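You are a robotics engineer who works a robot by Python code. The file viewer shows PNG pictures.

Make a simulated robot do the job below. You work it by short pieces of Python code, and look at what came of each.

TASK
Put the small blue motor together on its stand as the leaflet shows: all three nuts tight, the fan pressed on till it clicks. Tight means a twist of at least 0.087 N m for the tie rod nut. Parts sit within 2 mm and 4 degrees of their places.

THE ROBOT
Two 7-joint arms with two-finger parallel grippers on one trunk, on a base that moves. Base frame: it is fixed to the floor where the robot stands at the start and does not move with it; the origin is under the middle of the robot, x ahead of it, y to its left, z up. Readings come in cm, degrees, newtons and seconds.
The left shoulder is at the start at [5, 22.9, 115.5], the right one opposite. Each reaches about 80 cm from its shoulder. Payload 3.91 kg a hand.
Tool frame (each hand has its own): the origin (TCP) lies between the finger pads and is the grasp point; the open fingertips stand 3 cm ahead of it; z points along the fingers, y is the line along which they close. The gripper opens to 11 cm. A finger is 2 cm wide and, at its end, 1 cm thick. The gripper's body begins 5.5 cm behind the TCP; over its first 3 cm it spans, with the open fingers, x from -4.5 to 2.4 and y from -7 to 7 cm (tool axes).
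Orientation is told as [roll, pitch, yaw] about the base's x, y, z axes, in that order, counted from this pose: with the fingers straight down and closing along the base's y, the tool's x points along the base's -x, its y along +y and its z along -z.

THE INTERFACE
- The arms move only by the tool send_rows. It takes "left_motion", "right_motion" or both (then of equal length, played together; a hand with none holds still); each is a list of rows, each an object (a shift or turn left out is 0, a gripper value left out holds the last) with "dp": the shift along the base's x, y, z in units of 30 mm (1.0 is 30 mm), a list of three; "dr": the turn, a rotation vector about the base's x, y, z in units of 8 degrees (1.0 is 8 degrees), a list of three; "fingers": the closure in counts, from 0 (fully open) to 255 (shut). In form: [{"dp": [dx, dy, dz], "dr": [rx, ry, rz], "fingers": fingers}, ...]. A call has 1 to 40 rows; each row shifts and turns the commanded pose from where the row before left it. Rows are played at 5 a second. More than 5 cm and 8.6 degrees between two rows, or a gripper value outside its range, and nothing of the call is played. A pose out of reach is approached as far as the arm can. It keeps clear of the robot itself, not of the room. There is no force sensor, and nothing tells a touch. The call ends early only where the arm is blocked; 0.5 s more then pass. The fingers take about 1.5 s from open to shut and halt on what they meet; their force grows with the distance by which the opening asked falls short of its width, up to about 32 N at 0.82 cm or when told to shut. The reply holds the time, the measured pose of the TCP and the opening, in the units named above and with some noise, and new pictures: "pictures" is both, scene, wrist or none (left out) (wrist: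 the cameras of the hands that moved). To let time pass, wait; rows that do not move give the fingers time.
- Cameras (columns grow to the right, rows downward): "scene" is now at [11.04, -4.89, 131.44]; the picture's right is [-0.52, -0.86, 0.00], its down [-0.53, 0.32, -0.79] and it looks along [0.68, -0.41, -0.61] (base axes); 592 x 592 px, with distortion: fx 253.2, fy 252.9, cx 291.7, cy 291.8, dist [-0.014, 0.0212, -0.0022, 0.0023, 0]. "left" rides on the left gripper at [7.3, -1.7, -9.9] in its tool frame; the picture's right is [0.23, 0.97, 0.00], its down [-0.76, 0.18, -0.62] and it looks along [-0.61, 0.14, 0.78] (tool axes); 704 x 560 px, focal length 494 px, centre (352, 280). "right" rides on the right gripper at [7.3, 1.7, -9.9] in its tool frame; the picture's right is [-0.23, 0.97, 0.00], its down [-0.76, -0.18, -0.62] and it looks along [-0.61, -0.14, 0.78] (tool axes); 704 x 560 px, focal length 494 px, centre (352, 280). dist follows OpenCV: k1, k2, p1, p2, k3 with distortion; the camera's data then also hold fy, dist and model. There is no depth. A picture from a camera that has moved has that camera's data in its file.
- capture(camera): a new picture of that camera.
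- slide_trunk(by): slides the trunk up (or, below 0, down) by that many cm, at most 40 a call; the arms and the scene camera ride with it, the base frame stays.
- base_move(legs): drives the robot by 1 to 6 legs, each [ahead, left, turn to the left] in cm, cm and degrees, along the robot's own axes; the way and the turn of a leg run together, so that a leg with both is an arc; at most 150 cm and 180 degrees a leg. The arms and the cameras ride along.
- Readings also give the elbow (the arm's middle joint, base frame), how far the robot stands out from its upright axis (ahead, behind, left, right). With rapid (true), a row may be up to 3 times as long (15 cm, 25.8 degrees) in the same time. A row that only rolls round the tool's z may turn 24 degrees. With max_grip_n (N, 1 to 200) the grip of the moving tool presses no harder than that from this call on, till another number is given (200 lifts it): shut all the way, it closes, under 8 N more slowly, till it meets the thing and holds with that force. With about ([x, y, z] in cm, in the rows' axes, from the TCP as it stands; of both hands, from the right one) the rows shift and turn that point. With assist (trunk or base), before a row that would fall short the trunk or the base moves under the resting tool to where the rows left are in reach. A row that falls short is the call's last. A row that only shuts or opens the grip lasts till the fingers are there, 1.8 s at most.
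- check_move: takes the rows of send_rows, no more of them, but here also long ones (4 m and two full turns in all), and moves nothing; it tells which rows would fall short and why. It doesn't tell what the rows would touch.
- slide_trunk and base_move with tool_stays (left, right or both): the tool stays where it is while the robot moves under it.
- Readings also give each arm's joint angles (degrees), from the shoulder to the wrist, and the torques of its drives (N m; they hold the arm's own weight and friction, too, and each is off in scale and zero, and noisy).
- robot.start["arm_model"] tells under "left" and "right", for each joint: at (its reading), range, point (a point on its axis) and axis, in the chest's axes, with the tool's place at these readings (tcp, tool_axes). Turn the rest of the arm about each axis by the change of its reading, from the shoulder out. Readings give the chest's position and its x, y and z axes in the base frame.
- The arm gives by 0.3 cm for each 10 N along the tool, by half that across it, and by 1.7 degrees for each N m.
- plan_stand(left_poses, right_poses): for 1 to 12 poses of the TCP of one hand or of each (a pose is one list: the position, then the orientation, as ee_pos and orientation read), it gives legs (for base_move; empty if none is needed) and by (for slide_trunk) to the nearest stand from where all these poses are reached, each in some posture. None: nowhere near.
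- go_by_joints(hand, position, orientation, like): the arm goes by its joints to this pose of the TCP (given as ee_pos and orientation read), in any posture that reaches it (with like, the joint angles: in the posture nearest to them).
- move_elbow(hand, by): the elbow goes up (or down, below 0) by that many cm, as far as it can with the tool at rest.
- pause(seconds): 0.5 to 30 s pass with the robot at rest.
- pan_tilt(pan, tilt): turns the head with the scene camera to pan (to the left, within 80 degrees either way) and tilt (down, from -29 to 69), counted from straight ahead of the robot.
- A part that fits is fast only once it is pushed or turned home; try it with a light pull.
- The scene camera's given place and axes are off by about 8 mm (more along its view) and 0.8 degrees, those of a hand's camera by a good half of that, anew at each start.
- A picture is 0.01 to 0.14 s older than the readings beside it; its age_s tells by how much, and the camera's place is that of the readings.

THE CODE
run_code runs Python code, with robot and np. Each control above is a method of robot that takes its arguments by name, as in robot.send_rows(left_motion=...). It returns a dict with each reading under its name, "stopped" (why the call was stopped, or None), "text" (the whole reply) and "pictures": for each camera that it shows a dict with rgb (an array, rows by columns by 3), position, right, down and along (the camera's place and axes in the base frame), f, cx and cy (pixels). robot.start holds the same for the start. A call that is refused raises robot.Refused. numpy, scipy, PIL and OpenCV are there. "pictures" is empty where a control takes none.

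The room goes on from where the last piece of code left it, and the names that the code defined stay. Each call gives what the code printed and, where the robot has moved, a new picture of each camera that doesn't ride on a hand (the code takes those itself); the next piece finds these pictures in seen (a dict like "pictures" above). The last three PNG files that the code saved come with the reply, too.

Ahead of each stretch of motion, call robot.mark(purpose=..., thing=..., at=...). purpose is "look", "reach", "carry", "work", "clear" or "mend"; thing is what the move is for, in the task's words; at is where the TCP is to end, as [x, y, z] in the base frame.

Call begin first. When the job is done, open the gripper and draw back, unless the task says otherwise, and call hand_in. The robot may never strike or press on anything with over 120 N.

Request:
begin()

```text
The code runs in /workdir/runs/start0.
time: 0.0
left_ee_pos: [35.14, 1.87, 120.62]
left_orientation: [0.0, -0.1, 0.0]
left_opening: 11.0
left_joint angles: [111.3, 15.2, -69.0, 95.5, -65.0, 112.8, -90.7]
left_joint torques: [9.4, 0.18, 7.33, -2.85, 0.01, 0.14, -0.04]
left_elbow: [32.99, 29.13, 127.28]
right_ee_pos: [29.53, -29.31, 120.42]
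right_orientation: [0.0, -0.1, 0.0]
right_opening: 10.98
right_joint angles: [2.2, 126.3, 30.0, 117.9, -43.0, 96.2, -140.0]
right_joint torques: [4.53, 6.81, 4.27, -3.86, 0.01, -0.02, 0.01]
right_elbow: [5.85, -47.31, 134.83]
trunk travel left (down, up): [-37.5, 12.8]
robot x, y, heading: [0.03, 0.03, 0.1]
stands out: [40.5, 29.5, 35.5, 54.8]
chest position: [0.04, -0.02, 115.45]
chest axes: [[1.0, 0.0, 0.0], [0.0, 1.0, 0.0], [0.0, 0.0, 1.0]]
head pan, tilt: [-31.0, 37.8]
at 0 s; pictures: scene
```

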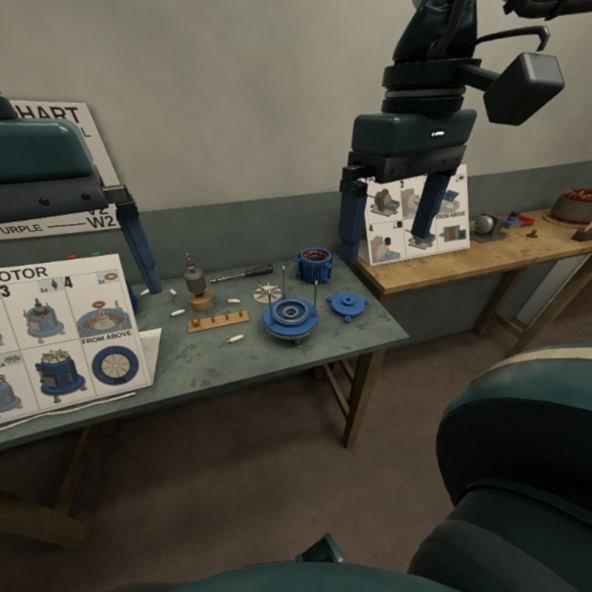

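```python
import numpy as np, cv2, json
from PIL import Image
print(robot.start.keys())
for k,v in robot.start.items():
    if k not in ('pictures','text'): print(k, v)
def save(p,name,scale=1,crop=None):
    im=p['rgb'] if isinstance(p,dict) else p
    if crop: im=im[crop[1]:crop[3],crop[0]:crop[2]]
    im=cv2.resize(im,None,fx=scale,fy=scale,interpolation=cv2.INTER_CUBIC)
    Image.fromarray(im).save(name)
P={}
for c in ['scene','left','right']:
    r=robot.capture(camera=c)
    P[c]=r['pictures'][c]
    print(c,{k:v for k,v in P[c].items() if k!='rgb'})
save(P['left'],'l.png');save(P['right'],'r.png');save(P['scene'],'s.png',4,(140,220,420,400))
```

```text
dict_keys(['stopped', 'text', 'time', 'left_ee_pos', 'left_orientation', 'left_opening', 'left_joint angles', 'left_joint torques', 'left_elbow', 'right_ee_pos', 'right_orientation', 'right_opening', 'right_joint angles', 'right_joint torques', 'right_elbow', 'trunk travel left (down, up)', 'robot x, y, heading', 'stands out', 'chest position', 'chest axes', 'head pan, tilt', 'pictures', 'arm_model'])
stopped None
time 0.0
left_ee_pos [35.14, 1.87, 120.62]
left_orientation [0.0, -0.1, 0.0]
left_opening 11.0
left_joint angles [111.3, 15.2, -69.0, 95.5, -65.0, 112.8, -90.7]
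left_joint torques [9.4, 0.18, 7.33, -2.85, 0.01, 0.14, -0.04]
left_elbow [32.99, 29.13, 127.28]
right_ee_pos [29.53, -29.31, 120.42]
right_orientation [0.0, -0.1, 0.0]
right_opening 10.98
right_joint angles [2.2, 126.3, 30.0, 117.9, -43.0, 96.2, -140.0]
right_joint torques [4.53, 6.81, 4.27, -3.86, 0.01, -0.02, 0.01]
right_elbow [5.85, -47.31, 134.83]
trunk travel left (down, up) [-37.5, 12.8]
robot x, y, heading [0.03, 0.03, 0.1]
stands out [40.5, 29.5, 35.5, 54.8]
chest position [0.04, -0.02, 115.45]
chest axes [[1.0, 0.0, 0.0], [0.0, 1.0, 0.0], [0.0, 0.0, 1.0]]
head pan, tilt [-31.0, 37.8]
arm_model {'left': {'at': [111.34, 15.22, -69.02, 95.52, -64.96, 112.75, -90.66], 'range': [[-66.0, 170.0], [-23.0, 147.0], [-147.0, 147.0], [2.0, 144.0], [-164.0, 164.0], [-115.0, 115.0], [-172.0, 172.0]], 'point': [[5.0, 16.46, 0.0], [5.0, 22.9, 0.0], [13.36, 25.34, 3.27], [33.06, 29.23, 11.73], [34.97, 20.73, 16.23], [35.2, 1.92, 24.12], [35.2, 1.92, 18.62]], 'axis': [[0.0, -1.0, 0.0], [-0.364, 0.0, 0.9314], [-0.8988, -0.2625, -0.3512], [0.4273, -0.3454, -0.8355], [-0.0111, 0.9221, -0.3869], [0.9999, 0.012, 0.0], [0.0, 0.0002, 1.0]], 'slides': [False, False, False, False, False, False, False], 'tcp': [35.2, 1.92, 5.12], 'tool_axes': [[-1.0, -0.0005, 0.0], [-0.0005, 1.0, -0.0002], [0.0, -0.0002, -1.0]]}, 'right': {'at': [2.23, 126.27, 29.95, 117.94, -43.03, 96.2, -140.03], 'range': [[-66.0, 170.0], [-23.0, 147.0], [-147.0, 147.0], [2.0, 144.0], [-164.0, 164.0], [-115.0, 115.0], [-172.0, 172.0]], 'point': [[5.0, -16.46, 0.0], [5.0, -22.9, 0.0], [4.79, -30.4, 5.5], [5.99, -47.3, 19.2], [14.05, -42.32, 21.69], [29.6, -29.29, 23.9], [29.6, -29.29, 18.4]], 'axis': [[0.0, -1.0, 0.0], [-0.9992, 0.0, -0.039], [-0.0231, -0.8062, 0.5912], [-0.5261, 0.5126, 0.6785], [0.7618, 0.6387, 0.1082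], [-0.6425, 0.7663, 0.0002], [0.0, 0.0003, -1.0]], 'slides': [False, False, False, False, False, False, False], 'tcp': [29.6, -29.28, 4.9], 'tool_axes': [[-1.0, -0.0002, 0.0], [-0.0002, 1.0, 0.0003], [0.0, 0.0003, -1.0]]}}
scene {'position': array([ 11.04,  -4.89, 131.44]), 'right': array([-0.5157, -0.8568,  0.    ]), 'down': array([-0.5254,  0.3162, -0.7899]), 'along': array([ 0.6768, -0.4074, -0.6132]), 'f': 253.2, 'cx': 291.7, 'cy': 291.8, 'fy': 252.9, 'dist': array([-0.014 ,  0.0212, -0.0022,  0.0023,  0.    ]), 'model': 'radial', 'age_s': 0.024}
left {'position': array([ 27.85,   0.2 , 130.36]), 'right': array([-2.277e-01,  9.737e-01,  7.000e-04]), 'down': array([0.7608, 0.1775, 0.6242]), 'along': array([ 0.6077,  0.1426, -0.7812]), 'f': 494.5, 'cx': 352.0, 'cy': 280.0, 'age_s': 0.027}
right {'position': array([ 22.33, -27.52, 130.25]), 'right': array([2.280e-01, 9.737e-01, 1.000e-04]), 'down': array([ 0.7617, -0.1784,  0.6229]), 'along': array([ 0.6065, -0.142 , -0.7824]), 'f': 494.5, 'cx': 352.0, 'cy': 280.0, 'age_s': 0.019}
at 0 s; pictures: l.png, r.png, s.png
```

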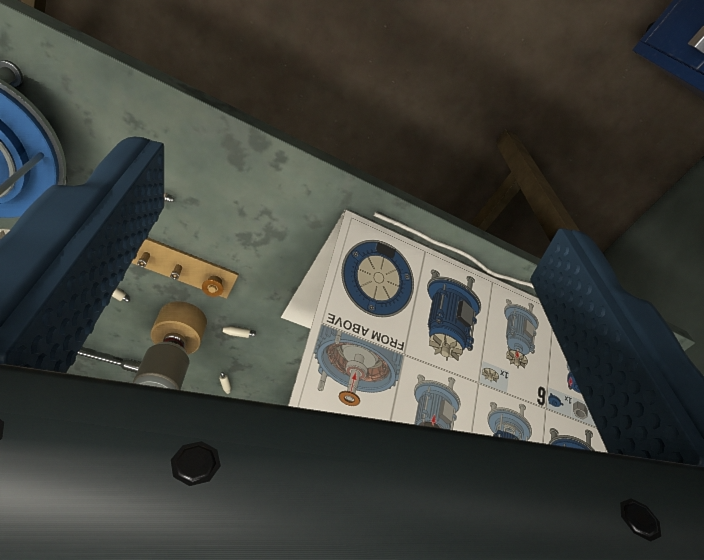

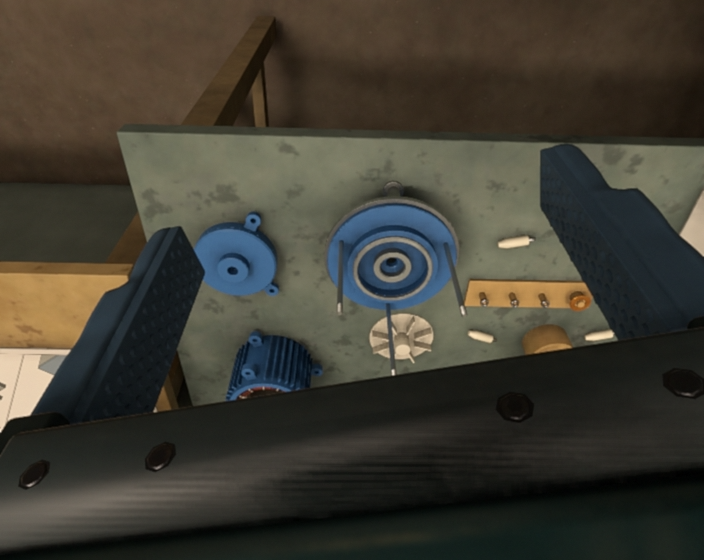

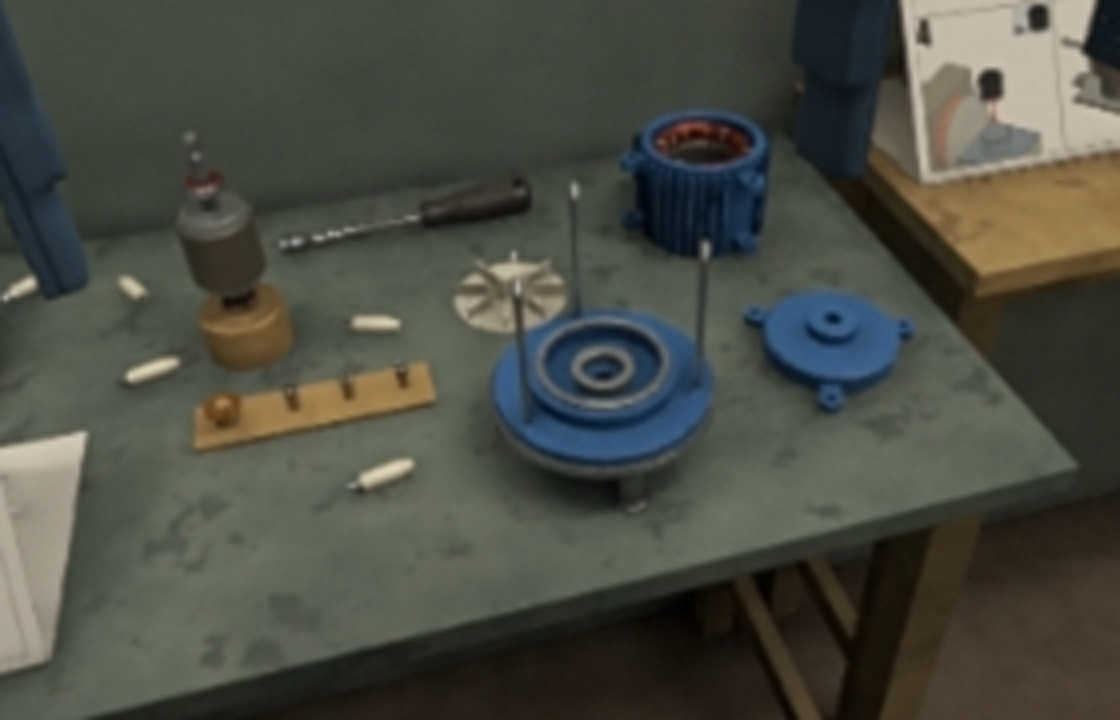

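```python
robot.mark(purpose="look", thing="leaflet", at=[35.1,1.9,120.6])
r=robot.pan_tilt(pan=12,tilt=38)
print(r['text'])
S1=r['pictures']['scene']
save(S1,'s.png',2)
save(P['left'],'l.png',3.5,(280,190,620,460))
```

```text
time: 1.5
left_ee_pos: [35.14, 1.87, 120.62]
left_orientation: [0.0, -0.1, 0.0]
left_opening: 11.0
left_joint angles: [111.3, 15.2, -69.0, 95.5, -65.0, 112.8, -90.7]
left_joint torques: [9.46, 0.17, 7.55, -2.32, -0.07, 0.21, -0.04]
left_elbow: [32.99, 29.13, 127.28]
right_ee_pos: [29.53, -29.31, 120.42]
right_orientation: [0.0, -0.1, 0.0]
right_opening: 10.98
right_joint angles: [2.2, 126.3, 30.0, 117.9, -43.0, 96.2, -140.0]
right_joint torques: [4.55, 6.41, 4.23, -3.89, 0.01, -0.02, 0.02]
right_elbow: [5.85, -47.31, 134.83]
trunk travel left (down, up): [-37.5, 12.8]
robot x, y, heading: [0.03, 0.03, 0.1]
stands out: [40.5, 29.5, 35.5, 54.8]
chest position: [0.04, -0.02, 115.45]
chest axes: [[1.0, 0.0, 0.0], [0.0, 1.0, 0.0], [0.0, 0.0, 1.0]]
head pan, tilt: [12.0, 38.0]
at 2 s; pictures: scene, s.png, l.png
```

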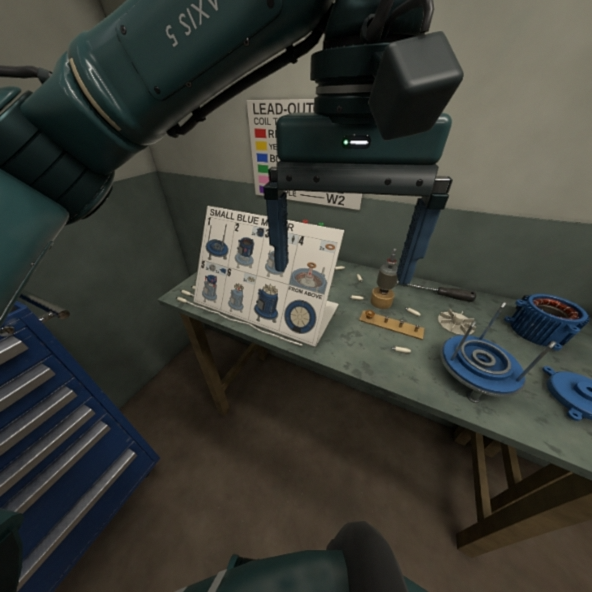

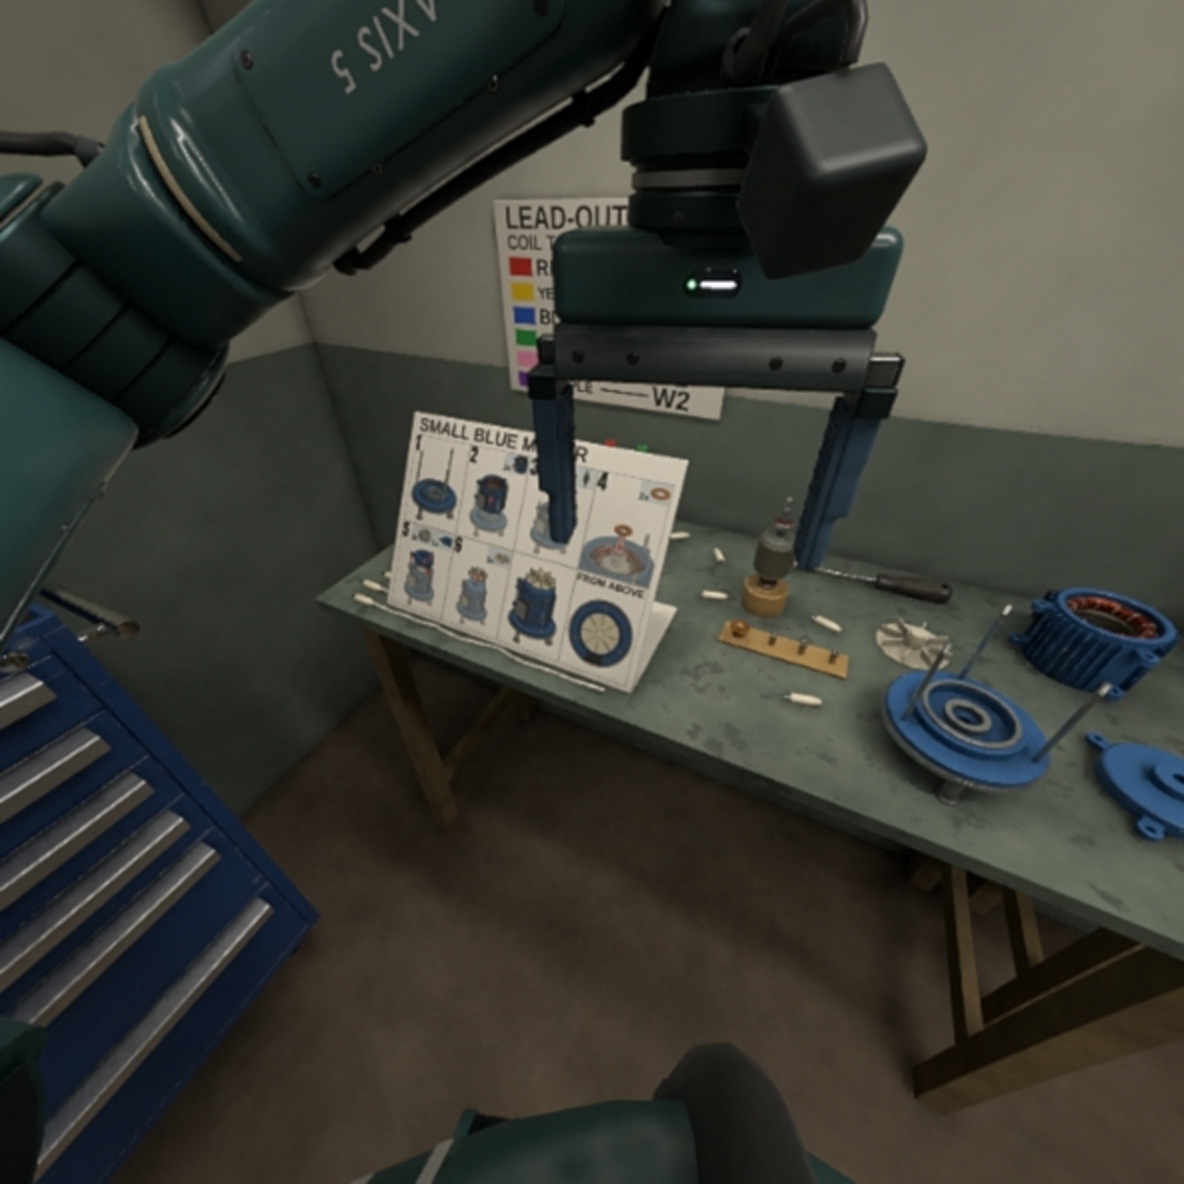

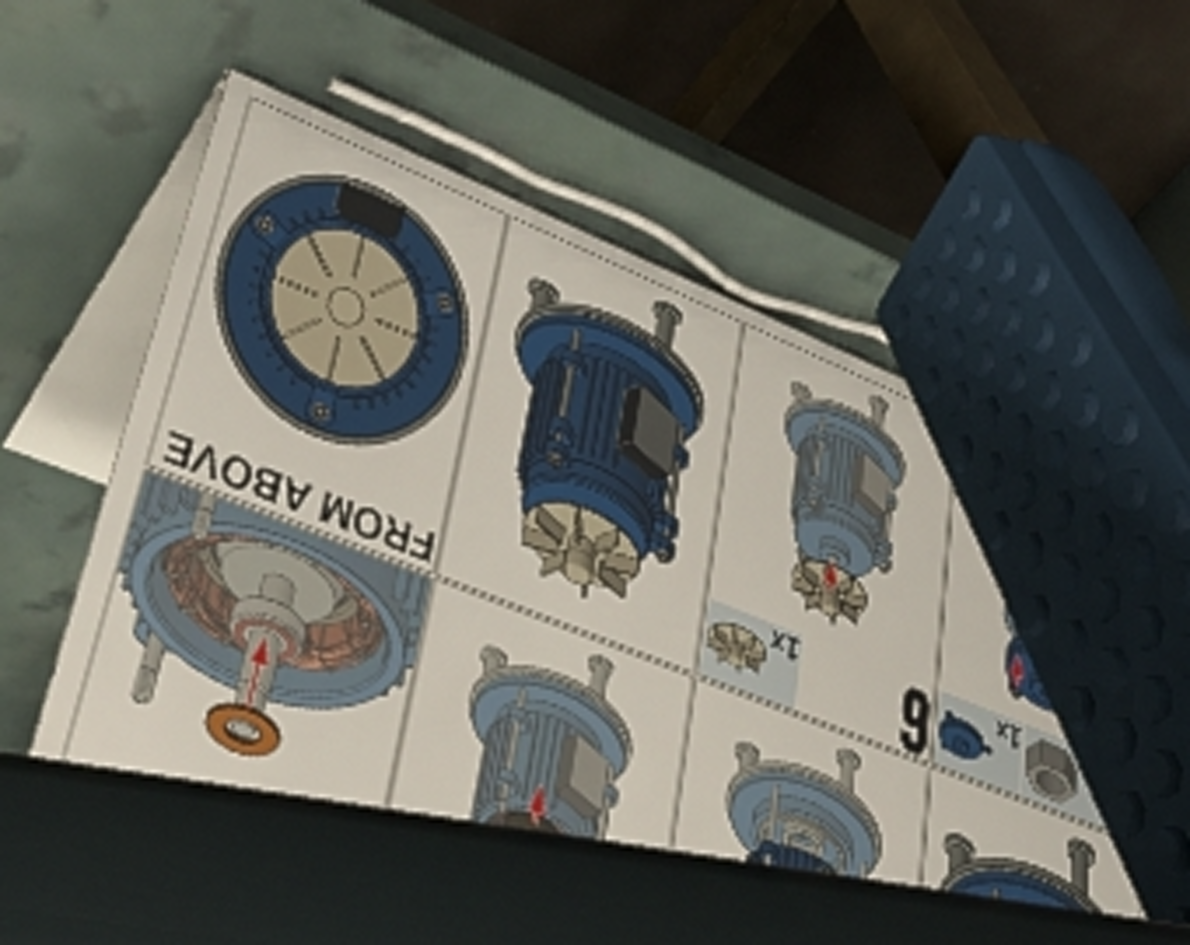

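```python
from scipy.spatial.transform import Rotation as Rot
from scipy.optimize import least_squares
def ray(p,u,v):
    f=p['f'];fy=p.get('fy',f)
    if 'dist' in p and p['dist'] is not None:
        K=np.array([[f,0,p['cx']],[0,fy,p['cy']],[0,0,1]])
        x,y=cv2.undistortPoints(np.array([[[u,v]]],float),K,np.array(p['dist'],float))[0,0]
    else: x,y=(u-p['cx'])/f,(v-p['cy'])/fy
    d=x*np.array(p['right'])+y*np.array(p['down'])+np.array(p['along'])
    return np.array(p['position'],float),d/np.linalg.norm(d)
def proj(p,X):
    X=np.atleast_2d(np.array(X,float))-p['position']
    x=X@p['right'];y=X@p['down'];z=X@p['along']
    x=x/z;y=y/z
    if 'dist' in p and p['dist'] is not None:
        k1,k2,p1,p2,k3=p['dist'];r2=x*x+y*y
        c=1+k1*r2+k2*r2*r2+k3*r2**3
        x,y=x*c+2*p1*x*y+p2*(r2+2*x*x),y*c+p1*(r2+2*y*y)+2*p2*x*y
    return np.stack([p['cx']+p['f']*x,p['cy']+p.get('fy',p['f'])*y],-1).squeeze()
def onz(p,u,v,z):
    o,d=ray(p,u,v);return o+d*(z-o[2])/d[2]
def tri(obs):
    A=np.zeros((3,3));b=np.zeros(3)
    for p,u,v in obs:
        o,d=ray(p,u,v);M=np.eye(3)-np.outer(d,d);A+=M;b+=M@o
    X=np.linalg.solve(A,b)
    return X,[np.round(proj(p,X)-[u,v],1) for p,u,v in obs]
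def zoom(p,name,crop,scale,grid=20,pts=None):
    im=p['rgb'][crop[1]:crop[3],crop[0]:crop[2]]
    im=cv2.resize(im,None,fx=scale,fy=scale,interpolation=cv2.INTER_CUBIC).copy()
    if grid:
        for u in range((crop[0]//grid+1)*grid,crop[2],grid):
            x=int((u-crop[0]+.5)*scale);cv2.line(im,(x,0),(x,10),(255,255,0),1);cv2.putText(im,str(u),(x-12,22),0,.4,(255,255,0),1)
        for v in range((crop[1]//grid+1)*grid,crop[3],grid):
            y=int((v-crop[1]+.5)*scale);cv2.line(im,(0,y),(10,y),(255,255,0),1);cv2.putText(im,str(v),(12,y+4),0,.4,(255,255,0),1)
    if pts is not None:
        for q in np.atleast_2d(pts):
            cv2.circle(im,(int((q[0]-crop[0]+.5)*scale),int((q[1]-crop[1]+.5)*scale)),2,(255,0,0),-1)
    Image.fromarray(im).save(name)
S0=P['scene'];R0=P['right'];L0=P['left']
zoom(R0,'r.png',(180,170,640,410),3)
zoom(S1,'s.png',(180,195,360,355),7)
zoom(L0,'l.png',(0,130,320,410),4)
```

```text
at 2 s; pictures: r.png, s.png, l.png
```

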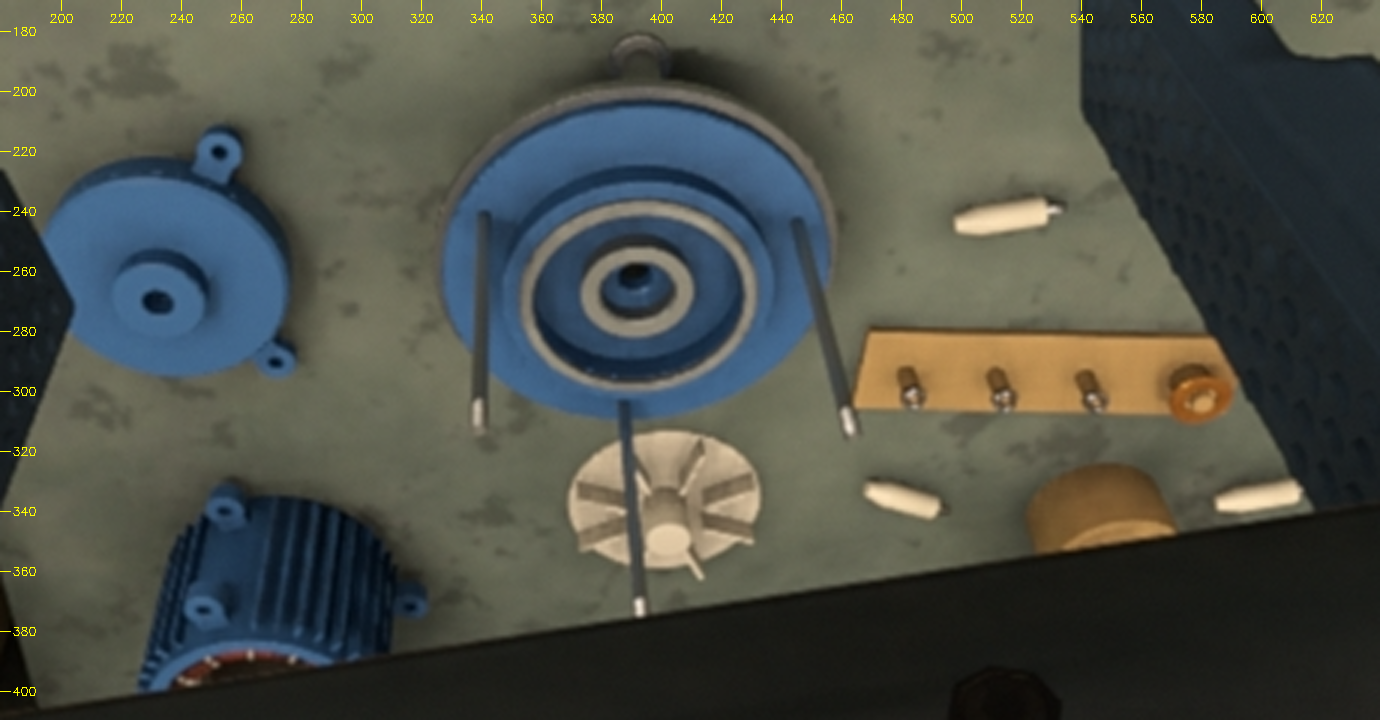

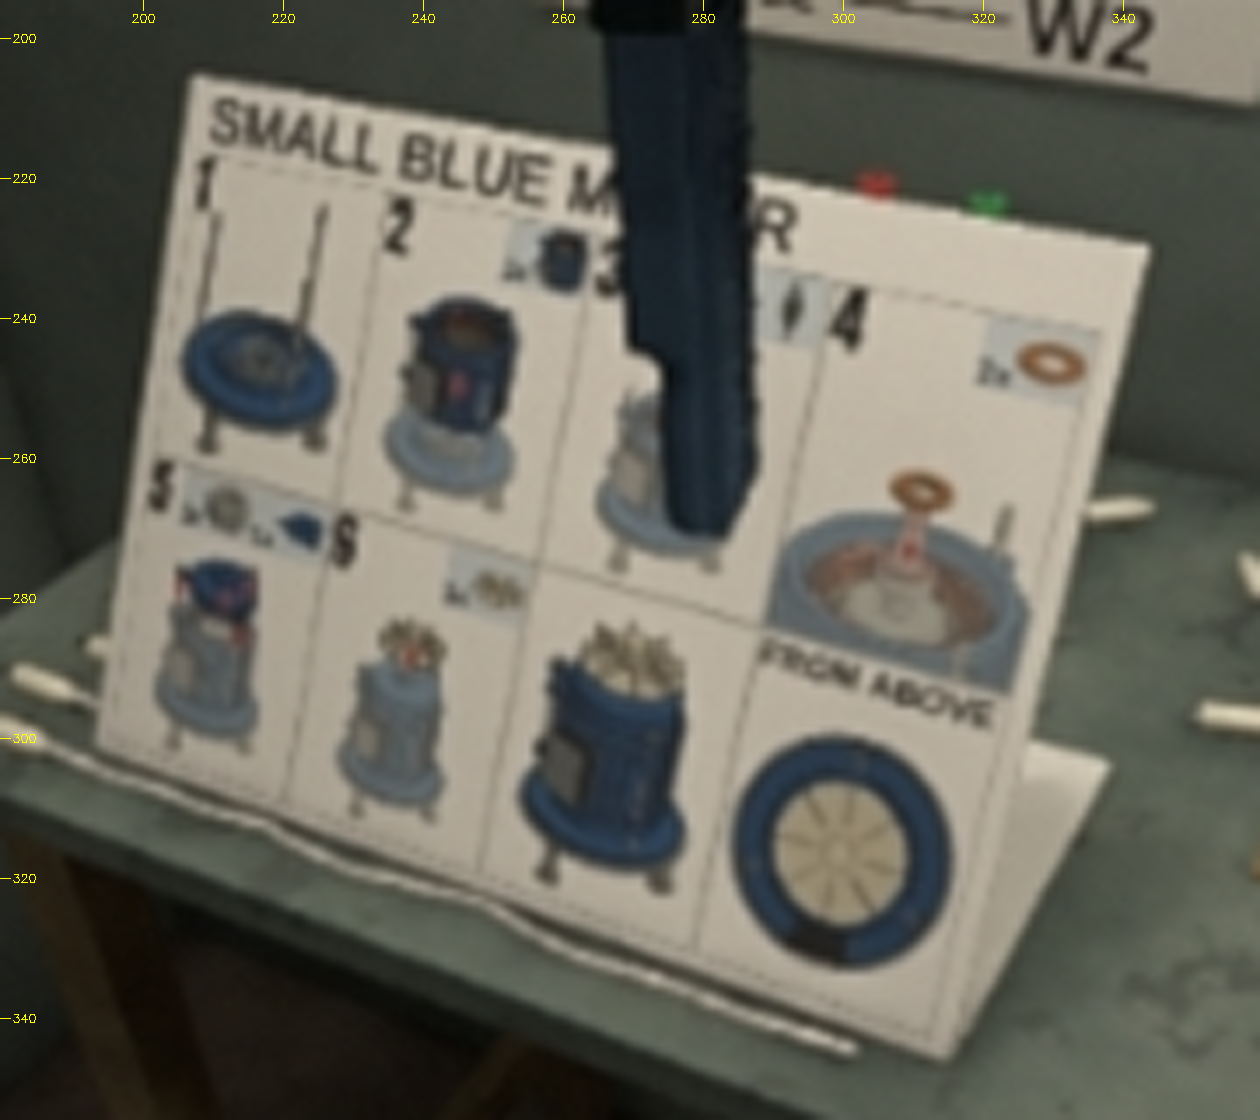

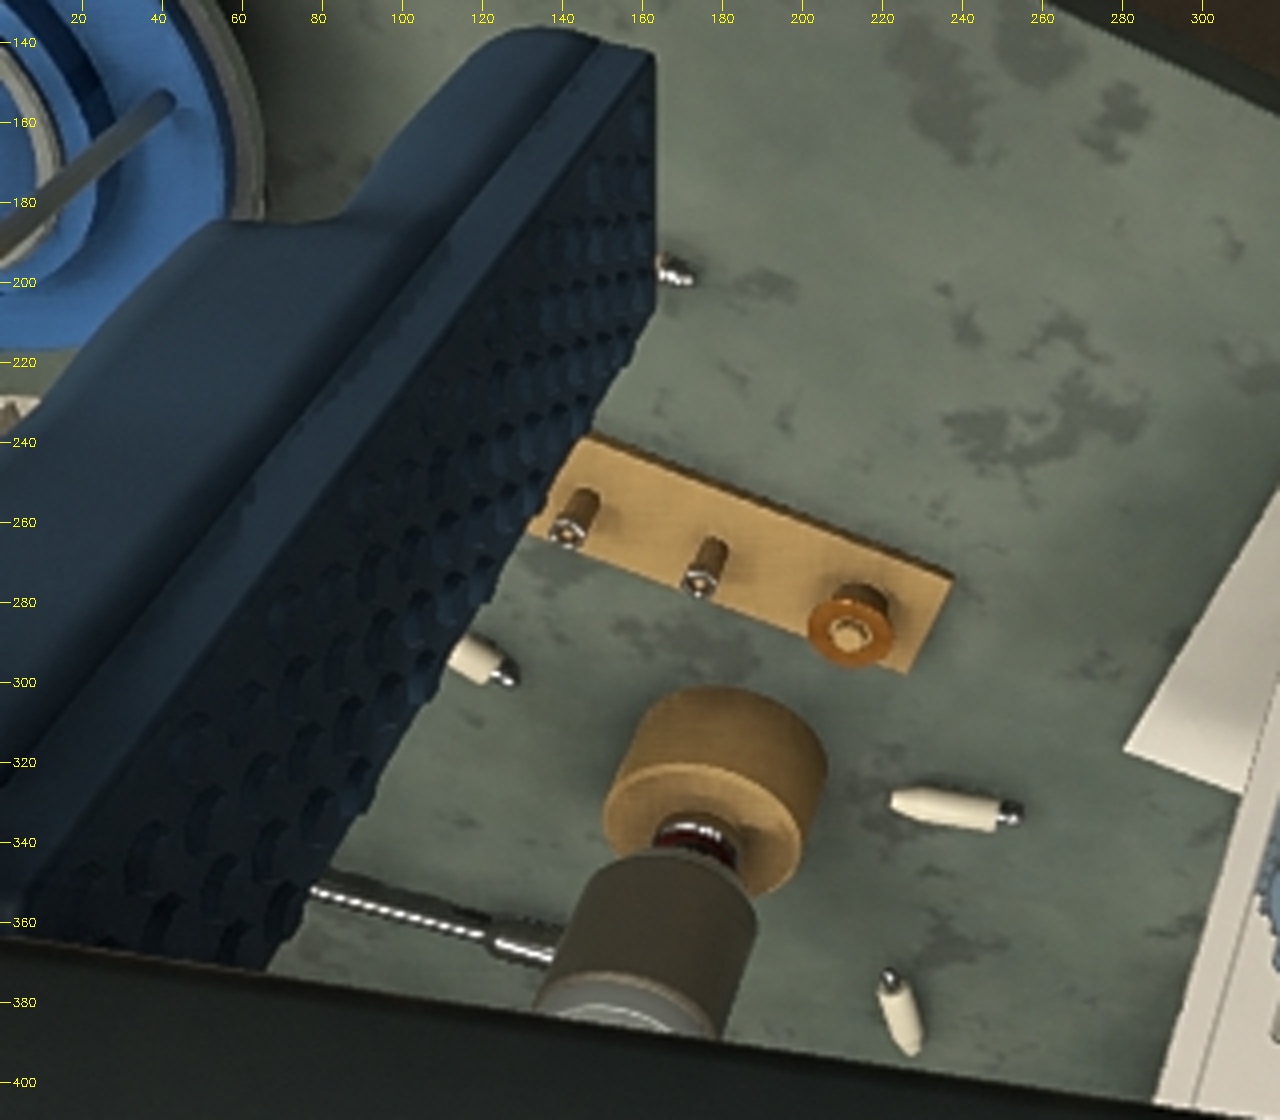

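```python
zoom(S0,'s.png',(170,240,380,360),6.5,10)
zoom(S1,'s2.png',(340,240,592,430),5.5,10)
print(S1['position'],S1['along'])
```

```text
[ 12.18   1.96 131.42] [ 0.7713  0.1632 -0.6152]
at 2 s; pictures: s.png, s2.png
```

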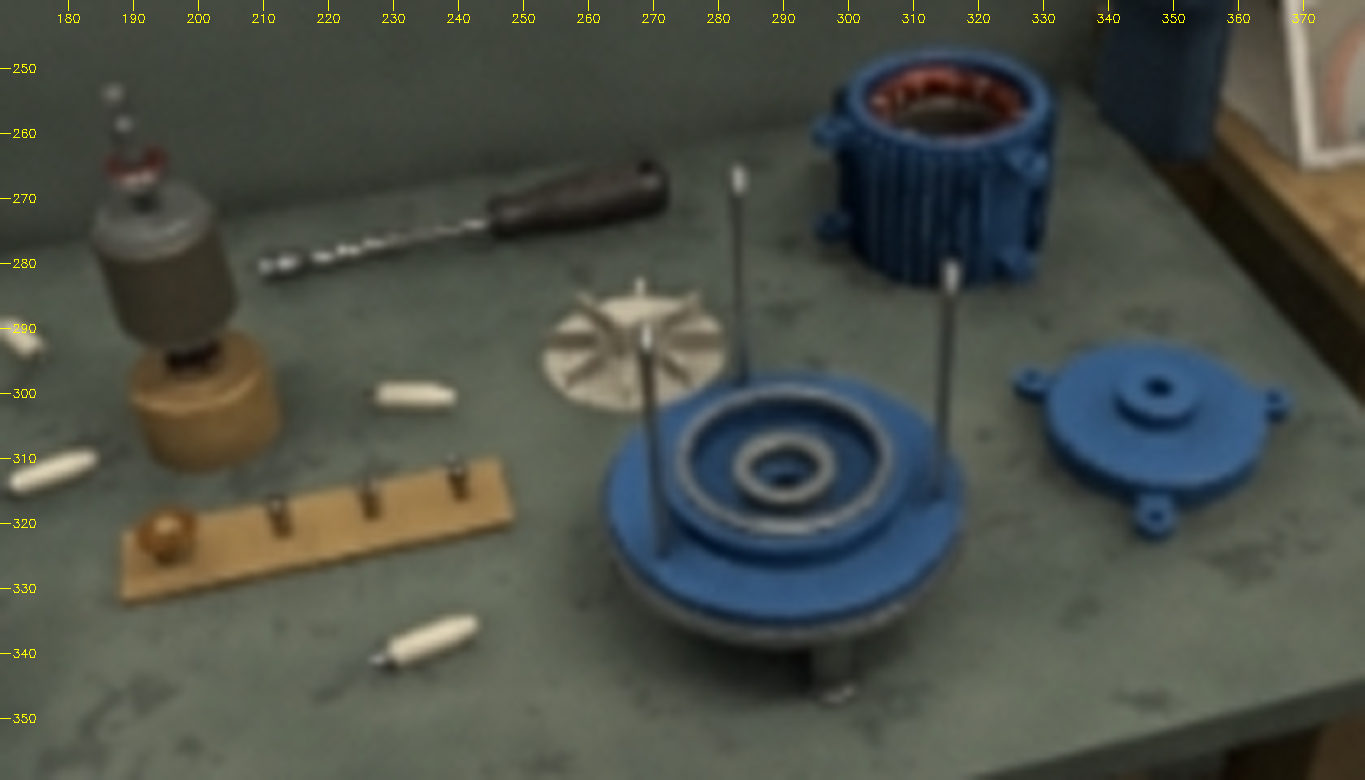

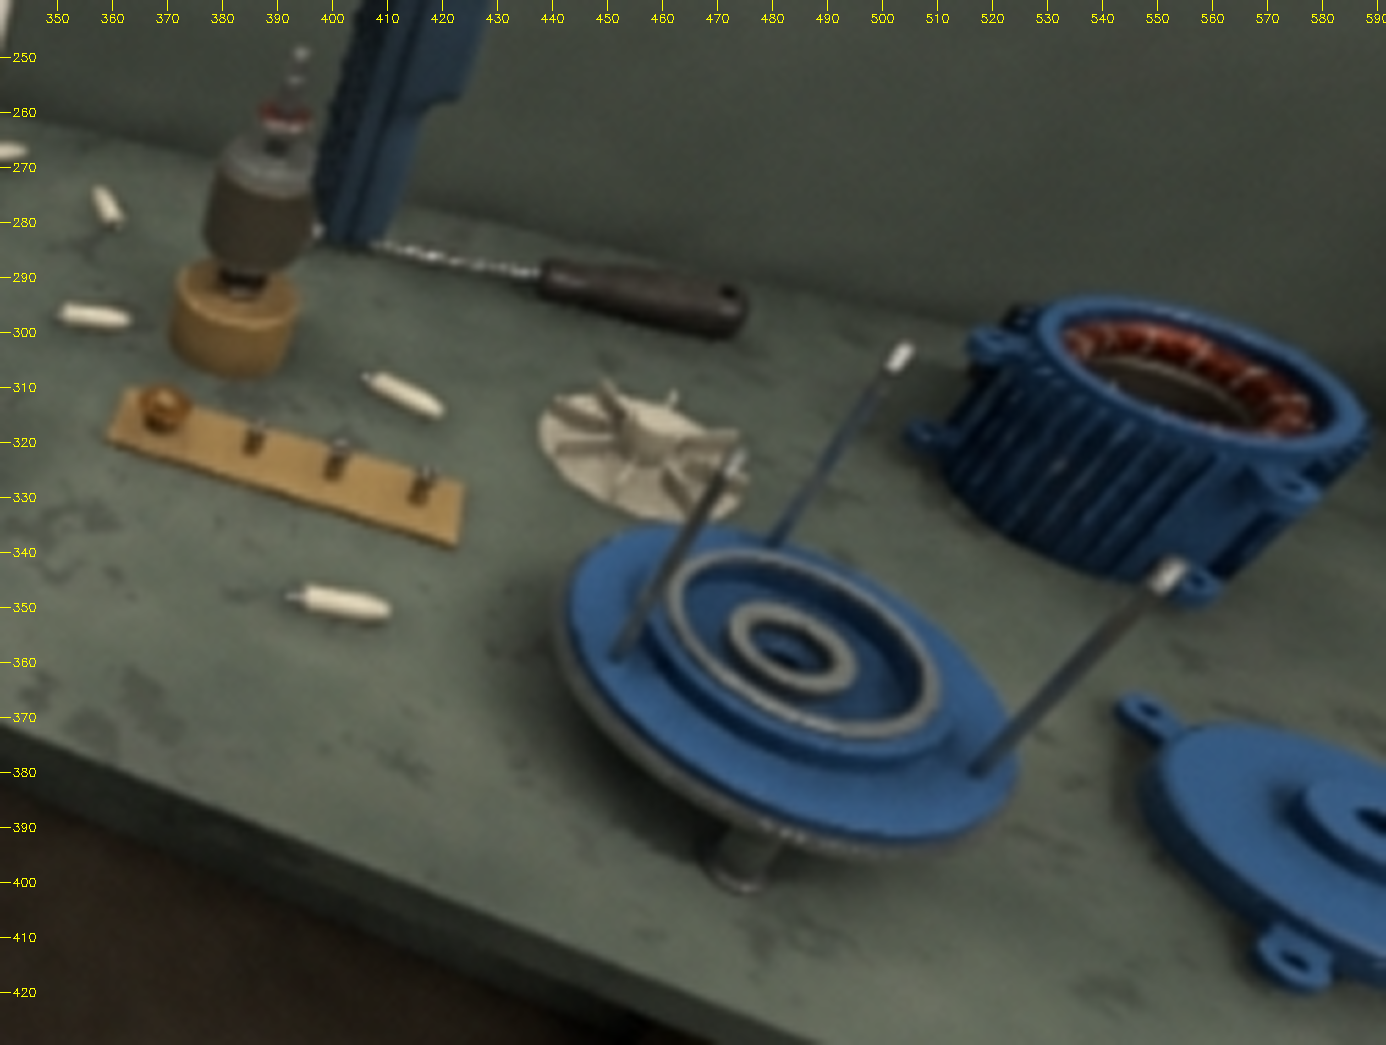

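```python
pts={
'rodA_top(left)':[(S0,269,290),(S1,474,322),(R0,463,314)],
'rodB_top(right)':[(S0,316,280),(S1,553.5,342.5),(R0,339.5,313)],
'rodC_top(far)':[(S0,283,265.5),(S1,504.5,302.5),(R0,393,375)],
'rodA_bot':[(S0,271.5,324.5),(S1,452,359),(R0,445.5,243.5),(L0,40.5,154)],
'rodB_bot':[(S0,313.5,315.5),(S1,517,380),(R0,341,241)],
'base_ctr':[(S0,290,311.5),(S1,484,357),(R0,392,267)],
'washer':[(S0,195,320.5),(S1,370,313),(R0,581,303),(L0,212,288)],
'nut1':[(S0,212,317),(S1,386.5,317),(R0,545,303),(L0,174.5,275)],
'nut2':[(S0,226,314),(S1,402,321),(R0,514,302.5),(L0,141,262.5)],
'nut3':[(S0,239.7,311),(S1,417.5,326),(R0,483.7,301.5)],
'fan_top':[(S0,266,289.5),(S1,460,315.5),(R0,402.5,349.5)],
'shield_hole':[(S0,347.7,299),(S1,589,388.5),(R0,232,270)],
'shield_lug1':[(S0,347.2,319),(S1,575.5,414.5),(R0,252.7,220)],
'shield_lug2':[(S0,328,298.3),(S1,548.7,368.7),(R0,271.5,290.3)],
'stator_lugtop':[(S0,327,264.3),(S1,574.5,328),(R0,247.5,372.5)],
'stator_lugbot':[(S0,326,280),(S1,557,346),(R0,254.5,339.5)],
'stator_lug2bot':[(S0,297.5,274),(S1,508,319),(R0,316.5,371.5)],
'board_corner':[(S0,188.5,332),(S1,359.5,319.5),(L0,237.5,274)],
'rotor_top':[(S0,187,253.5),(S1,394.5,249)],
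'table_corner':[(S0,409,336),(R0,118,132)],
}
for k,o in pts.items():
    X,e=tri(o);print(k,np.round(X,2),[list(x) for x in e])
```

```text
rodA_top(left) [ 53.67 -24.66  96.65] [[np.float64(0.8), np.float64(-3.3)], [np.float64(-3.0), np.float64(-0.4)], [np.float64(-1.7), np.float64(-7.2)]]
rodB_top(right) [ 50.33 -35.4   97.39] [[np.float64(0.6), np.float64(-2.6)], [np.float64(-3.8), np.float64(-1.4)], [np.float64(-2.1), np.float64(-7.4)]]
rodC_top(far) [ 60.3  -32.21  97.17] [[np.float64(1.0), np.float64(-2.5)], [np.float64(-2.8), np.float64(0.5)], [np.float64(-0.2), np.float64(-3.8)]]
rodA_bot [ 54.14 -24.75  85.04] [[np.float64(0.2), np.float64(-3.0)], [np.float64(-4.2), np.float64(-1.7)], [np.float64(-2.9), np.float64(-3.8)], [np.float64(-1.9), np.float64(-5.5)]]
rodB_bot [ 50.38 -35.49  85.93] [[np.float64(0.6), np.float64(-2.6)], [np.float64(-3.6), np.float64(-1.2)], [np.float64(-1.8), np.float64(-6.1)]]
base_ctr [ 54.41 -30.72  86.67] [[np.float64(0.8), np.float64(-3.2)], [np.float64(-3.4), np.float64(-0.7)], [np.float64(-1.6), np.float64(-6.6)]]
washer [70.43 -8.29 81.24] [[np.float64(0.2), np.float64(-3.1)], [np.float64(-2.8), np.float64(-1.4)], [np.float64(-2.4), np.float64(-2.6)], [np.float64(-1.2), np.float64(-6.2)]]
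nut1 [ 69.35 -12.89  81.31] [[np.float64(-0.0), np.float64(-3.2)], [np.float64(-2.7), np.float64(-0.9)], [np.float64(-2.3), np.float64(-2.2)], [np.float64(-0.8), np.float64(-5.9)]]
nut2 [ 68.18 -16.84  81.55] [[np.float64(0.2), np.float64(-3.1)], [np.float64(-3.0), np.float64(-0.7)], [np.float64(-1.9), np.float64(-1.9)], [np.float64(-1.0), np.float64(-5.6)]]
nut3 [ 66.01 -20.61  82.35] [[np.float64(1.0), np.float64(-2.3)], [np.float64(-2.0), np.float64(-0.3)], [np.float64(-0.7), np.float64(-4.2)]]
fan_top [ 71.3  -31.96  83.07] [[np.float64(1.2), np.float64(-4.0)], [np.float64(-3.2), np.float64(0.9)], [np.float64(-0.2), np.float64(-5.5)]]
shield_hole [ 52.48 -49.1   84.38] [[np.float64(-0.2), np.float64(-2.4)], [np.float64(-3.5), np.float64(-0.4)], [np.float64(-2.2), np.float64(-5.2)]]
shield_lug1 [ 47.57 -45.17  82.29] [[np.float64(0.2), np.float64(-2.8)], [np.float64(-5.1), np.float64(-1.7)], [np.float64(-2.9), np.float64(-7.0)]]
shield_lug2 [ 57.85 -46.35  82.32] [[np.float64(0.4), np.float64(-3.0)], [np.float64(-3.7), np.float64(-0.2)], [np.float64(-1.6), np.float64(-5.8)]]
stator_lugtop [ 64.6  -50.63  89.45] [[np.float64(1.1), np.float64(-2.1)], [np.float64(-3.7), np.float64(-0.1)], [np.float64(-0.1), np.float64(-3.8)]]
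stator_lugbot [ 64.74 -50.88  83.32] [[np.float64(0.8), np.float64(-2.4)], [np.float64(-3.6), np.float64(-0.6)], [np.float64(-0.9), np.float64(-5.1)]]
stator_lug2bot [ 73.28 -44.79  82.85] [[np.float64(0.2), np.float64(-2.1)], [np.float64(-1.8), np.float64(-0.2)], [np.float64(-1.1), np.float64(-4.7)]]
board_corner [71.68 -5.91 76.44] [[np.float64(1.4), np.float64(-2.6)], [np.float64(-3.1), np.float64(-0.2)], [np.float64(-1.8), np.float64(-4.2)]]
rotor_top [ 70.14 -10.92 101.8 ] [[np.float64(-0.6), np.float64(-1.5)], [np.float64(-0.2), np.float64(1.5)]]
table_corner [ 35.93 -56.91  78.93] [[np.float64(-2.9), np.float64(-1.3)], [np.float64(-6.0), np.float64(-5.9)]]
at 2 s; pictures: none, as the robot has not moved
```

```python
np.set_printoptions(precision=2,suppress=True,linewidth=160)
for z in (79,80):
    print(z,[onz(S0,*q,z) for q in [(409,336),(200,388),(20,440)]],[onz(R0,*q,z) for q in [(118,132),(700,146)]],[onz(L0,*q,z) for q in [(20,0),(500,242)]], [onz(S1,*q,z) for q in [(159,300),(592,470)]])
print('leg',onz(S0,350,446,0),onz(S1,465,552,0),onz(S1,225,412,0),onz(S0,82,545,0),onz(R0,268,20,0))
print('cabinet',onz(S1,160,458,0),onz(S1,50,590,0))
print('leaflet',[onz(S1,*q,79.5) for q in [(315,345),(338,304),(193,301)]])
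print(tri([(S0,117,254),(S1,343.5,229.5)]))
r=robot.plan_stand(left_poses=[[73,-12,95,0,0,-19],[70,-8,83,0,0,-19],[54.5,-31,100,0,0,-19],[54.5,-31,115,0,0,-19]],right_poses=[[70.8,-50.3,88,0,0,-19],[70.8,-50.3,108,0,0,-19],[52.5,-49,85,0,0,-19],[54.5,-31,92,0,0,-19],[71.3,-32,84,0,0,-19]])
print(r['text'])
```

```text
79 [array([ 35.16, -57.11,  79.  ]), array([49.04, -3.38, 79.  ]), array([56.01, 28.54, 79.  ])] [array([ 36.65, -56.58,  79.  ]), array([52.53,  4.36, 79.  ])] [array([ 42.77, -27.47,  79.  ]), array([57.66, 26.25, 79.  ])] [array([64.66, 57.11, 79.  ]), array([ 39.37, -45.07,  79.  ])]
80 [array([ 34.7 , -56.12,  80.  ]), array([48.31, -3.41, 80.  ]), array([55.15, 27.9 , 80.  ])] [array([ 36.37, -56.01,  80.  ]), array([51.94,  3.73, 80.  ])] [array([ 42.48, -26.94,  80.  ]), array([57.08, 25.74, 80.  ])] [array([63.66, 56.06, 80.  ]), array([ 38.85, -44.17,  80.  ])]
leg [ 39.32 -54.09   0.  ] [ 40.33 -55.48   0.  ] [68.88 49.9   0.  ] [66.01 51.76  0.  ] [ 41.96 -52.59   0.  ]
cabinet [42.75 70.35  0.  ] [ 4.03 81.7   0.  ]
leaflet [array([56.27,  5.04, 79.5 ]), array([74.18,  0.23, 79.5 ]), array([66.02, 45.61, 79.5 ])]
(array([ 63.09,   1.66, 108.69]), [array([-1., -2.]), array([-0.1,  1.9])])
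legs: [[22.5, -22.5, 0.0]]
by: 0.0
at 2 s; pictures: scene
```

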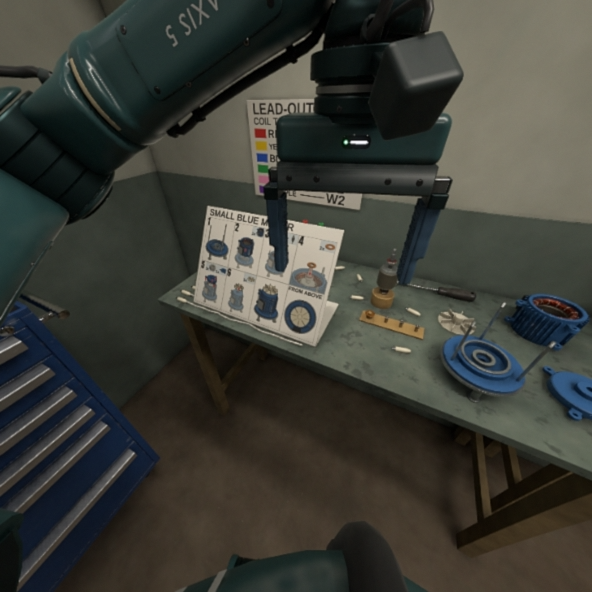

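```python
RD=np.diag([-1.,1,-1])
def rpy2R(o): return Rot.from_euler('xyz',o,degrees=True).as_matrix()@RD
def R2rpy(R): return Rot.from_matrix(R@RD).as_euler('xyz',degrees=True)
def cam_in_tool(p,pos,R):
    Rc=np.stack([p['right'],p['down'],p['along']],1)
    return R.T@(p['position']-pos),R.T@Rc
CT={'left':cam_in_tool(L0,np.array([35.14,1.87,120.62]),rpy2R([0,-.05,0])),'right':cam_in_tool(R0,np.array([29.53,-29.31,120.42]),rpy2R([0,-.05,0]))}
print(CT)
def fakecam(hand,pos,R):
    t,Rc=CT[hand];Rw=R@Rc
    return dict(position=np.array(pos)+R@t,right=Rw[:,0],down=Rw[:,1],along=Rw[:,2],f=494.5,cx=352.,cy=280.)
leaf=np.array([[56.27,5.04,79.5],[66,45.6,79.5],[63.1,1.7,108.7],[73,42.3,108.7],[61.5,8,100]])
for pos,o in [([30,30,120],[0,-20,-20]),([32,30,116],[0,-25,-28]),([30,32,118],[0,-25,-28]),([28,32,118],[0,-25,-25])]:
    print(pos,o,proj(fakecam('left',pos,rpy2R(o)),leaf).round(0).tolist())
print(onz(S0,328,533,25),onz(S0,328,533,15),onz(S1,237,555,25),onz(S1,237,555,15))
```

```text
{'left': (array([ 7.28, -1.67, -9.75]), array([[ 0.23, -0.76, -0.61],
       [ 0.97,  0.18,  0.14],
       [-0.  , -0.62,  0.78]])), 'right': (array([ 7.19,  1.79, -9.84]), array([[-0.23, -0.76, -0.61],
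       [ 0.97, -0.18, -0.14],
       [ 0.  , -0.62,  0.78]]))}
[30, 30, 120] [0, -20, -20] [[201.0, 110.0], [539.0, 156.0], [128.0, 358.0], [528.0, 403.0], [200.0, 277.0]]
[32, 30, 116] [0, -25, -28] [[231.0, 102.0], [610.0, 115.0], [175.0, 367.0], [603.0, 403.0], [240.0, 281.0]]
[30, 32, 118] [0, -25, -28] [[228.0, 105.0], [586.0, 118.0], [175.0, 355.0], [575.0, 388.0], [236.0, 274.0]]
[28, 32, 118] [0, -25, -25] [[220.0, 110.0], [564.0, 137.0], [163.0, 356.0], [549.0, 394.0], [225.0, 278.0]]
[ 19.05 -22.53  25.  ] [ 19.8  -24.19  15.  ] [19.74 20.06 25.  ] [20.45 21.76 15.  ]
at 2 s; pictures: none, as the robot has not moved
```

```python
CMD={'left':[np.array([35.2,1.9,120.57]),rpy2R([0,0,0])],'right':[np.array([29.6,-29.3,120.35]),rpy2R([0,0,0])]}
LAST={}
def mkrows(hand,wps,vmax=3.0,wmax=7.5,ease=True,fingers=None,start=None):
    """wps: list of (pos,R[,fingers]); one flowing path, eased at both ends"""
    p,R=start if start is not None else CMD[hand]
    P_=[np.array(p,float)];R_=[R];F_=[None];L=[0]
    for w in wps:
        q=np.array(w[0],float);Q=w[1] if w[1] is not None else R_[-1]
        a=np.degrees(Rot.from_matrix(Q@R_[-1].T).magnitude())
        L.append(L[-1]+max(np.linalg.norm(q-P_[-1])/vmax,a/wmax,1e-6))
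        P_.append(q);R_.append(Q);F_.append(w[2] if len(w)>2 else None)
    T=L[-1]
    if ease and T>1.5:
        n=int(np.ceil(T+1.0));wt=np.ones(n);wt[0]=wt[-1]=.5
    else:
        n=max(1,int(np.ceil(T-1e-6)));wt=np.ones(n)
    s=np.cumsum(wt)/wt.sum()*T
    rows=[];pp,RR=P_[0],R_[0]
    for x in s:
        i=min(max(np.searchsorted(L,x-1e-9),1),len(L)-1);u=(x-L[i-1])/(L[i]-L[i-1])
        q=P_[i-1]+(P_[i]-P_[i-1])*u
        Q=Rot.from_rotvec(Rot.from_matrix(R_[i]@R_[i-1].T).as_rotvec()*u).as_matrix()@R_[i-1]
        row={'dp':((q-pp)/3).tolist(),'dr':(np.degrees(Rot.from_matrix(Q@RR.T).as_rotvec())/8).tolist()}
        f=F_[i] if F_[i] is not None else fingers
        if f is not None: row['fingers']=float(f)
        rows.append(row);pp,RR=q,Q
    return rows
def play(hand,rows,quiet=False,**kw):
    r=None
    for i in range(0,len(rows),40):
        ch=rows[i:i+40]
        r=robot.send_rows(**{hand+'_motion':ch},**kw)
        for row in ch:
            CMD[hand][0]=CMD[hand][0]+3*np.array(row.get('dp',[0,0,0]))
            CMD[hand][1]=Rot.from_rotvec(np.radians(8*np.array(row.get('dr',[0,0,0])))).as_matrix()@CMD[hand][1]
        if r['stopped']: print('STOPPED',r['stopped']);print(r['text']);break
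    LAST['r']=r
    if not quiet: rep(hand,r)
    return r
def rep(hand,r):
    print('t',r['time'],'cmd',CMD[hand][0],R2rpy(CMD[hand][1]),'| meas',r[hand+'_ee_pos'],r[hand+'_orientation'],'open',r[hand+'_opening'],'\n   q',r[hand+'_joint angles'],'tau',r[hand+'_joint torques'],'elb',r[hand+'_elbow'],'chest',r['chest position'])
def move(hand,wps,vmax=3.0,wmax=7.5,fingers=None,ease=True,**kw):
    return play(hand,mkrows(hand,wps,vmax,wmax,ease,fingers),**kw)
SHOTS=[]
def shot(cam,n=1):
    ims=[]
    for i in range(n):
        r=robot.capture(camera=cam);p=r['pictures'][cam];ims.append(p['rgb'].astype(np.float32))
    p=dict(p);p['rgb']=np.clip(np.mean(ims,0)+.5,0,255).astype(np.uint8);p['cam']=cam
    if cam in CMD: p['cmd']=(CMD[cam][0].copy(),CMD[cam][1].copy())
    p['r']={k:v for k,v in r.items() if k not in('pictures','text')}
    SHOTS.append(p);return p
rows=mkrows('left',[([27,32,119],rpy2R([0,-27,-24]))],vmax=3.5)
print(robot.check_move(left_motion=rows)['text'])
robot.mark(purpose="look", thing="leaflet", at=[27,32,119])
play('left',rows)
L1=shot('left',4)
print(L1['r'])
Image.fromarray(cv2.resize(L1['rgb'][::-1,::-1][120:500,90:620],None,fx=2.7,fy=2.7,interpolation=cv2.INTER_CUBIC)).save('l.png')
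```

```text
every row is in reach
t 4.1 cmd [ 27.  32. 119.] [ -0. -27. -24.] | meas [26.95, 32.06, 118.96] [-0.1, -27.1, -23.9] open 11.0 
   q [116.4, 92.1, -61.7, 133.3, -60.9, 103.4, -154.0] tau [2.57, -4.72, 4.45, -3.82, -0.31, -0.37, -0.07] elb [5.05, 54.06, 116.67] chest [0.05, -0.03, 115.46]
{'stopped': None, 'taken': ''}
at 4 s; pictures: scene, l.png
```

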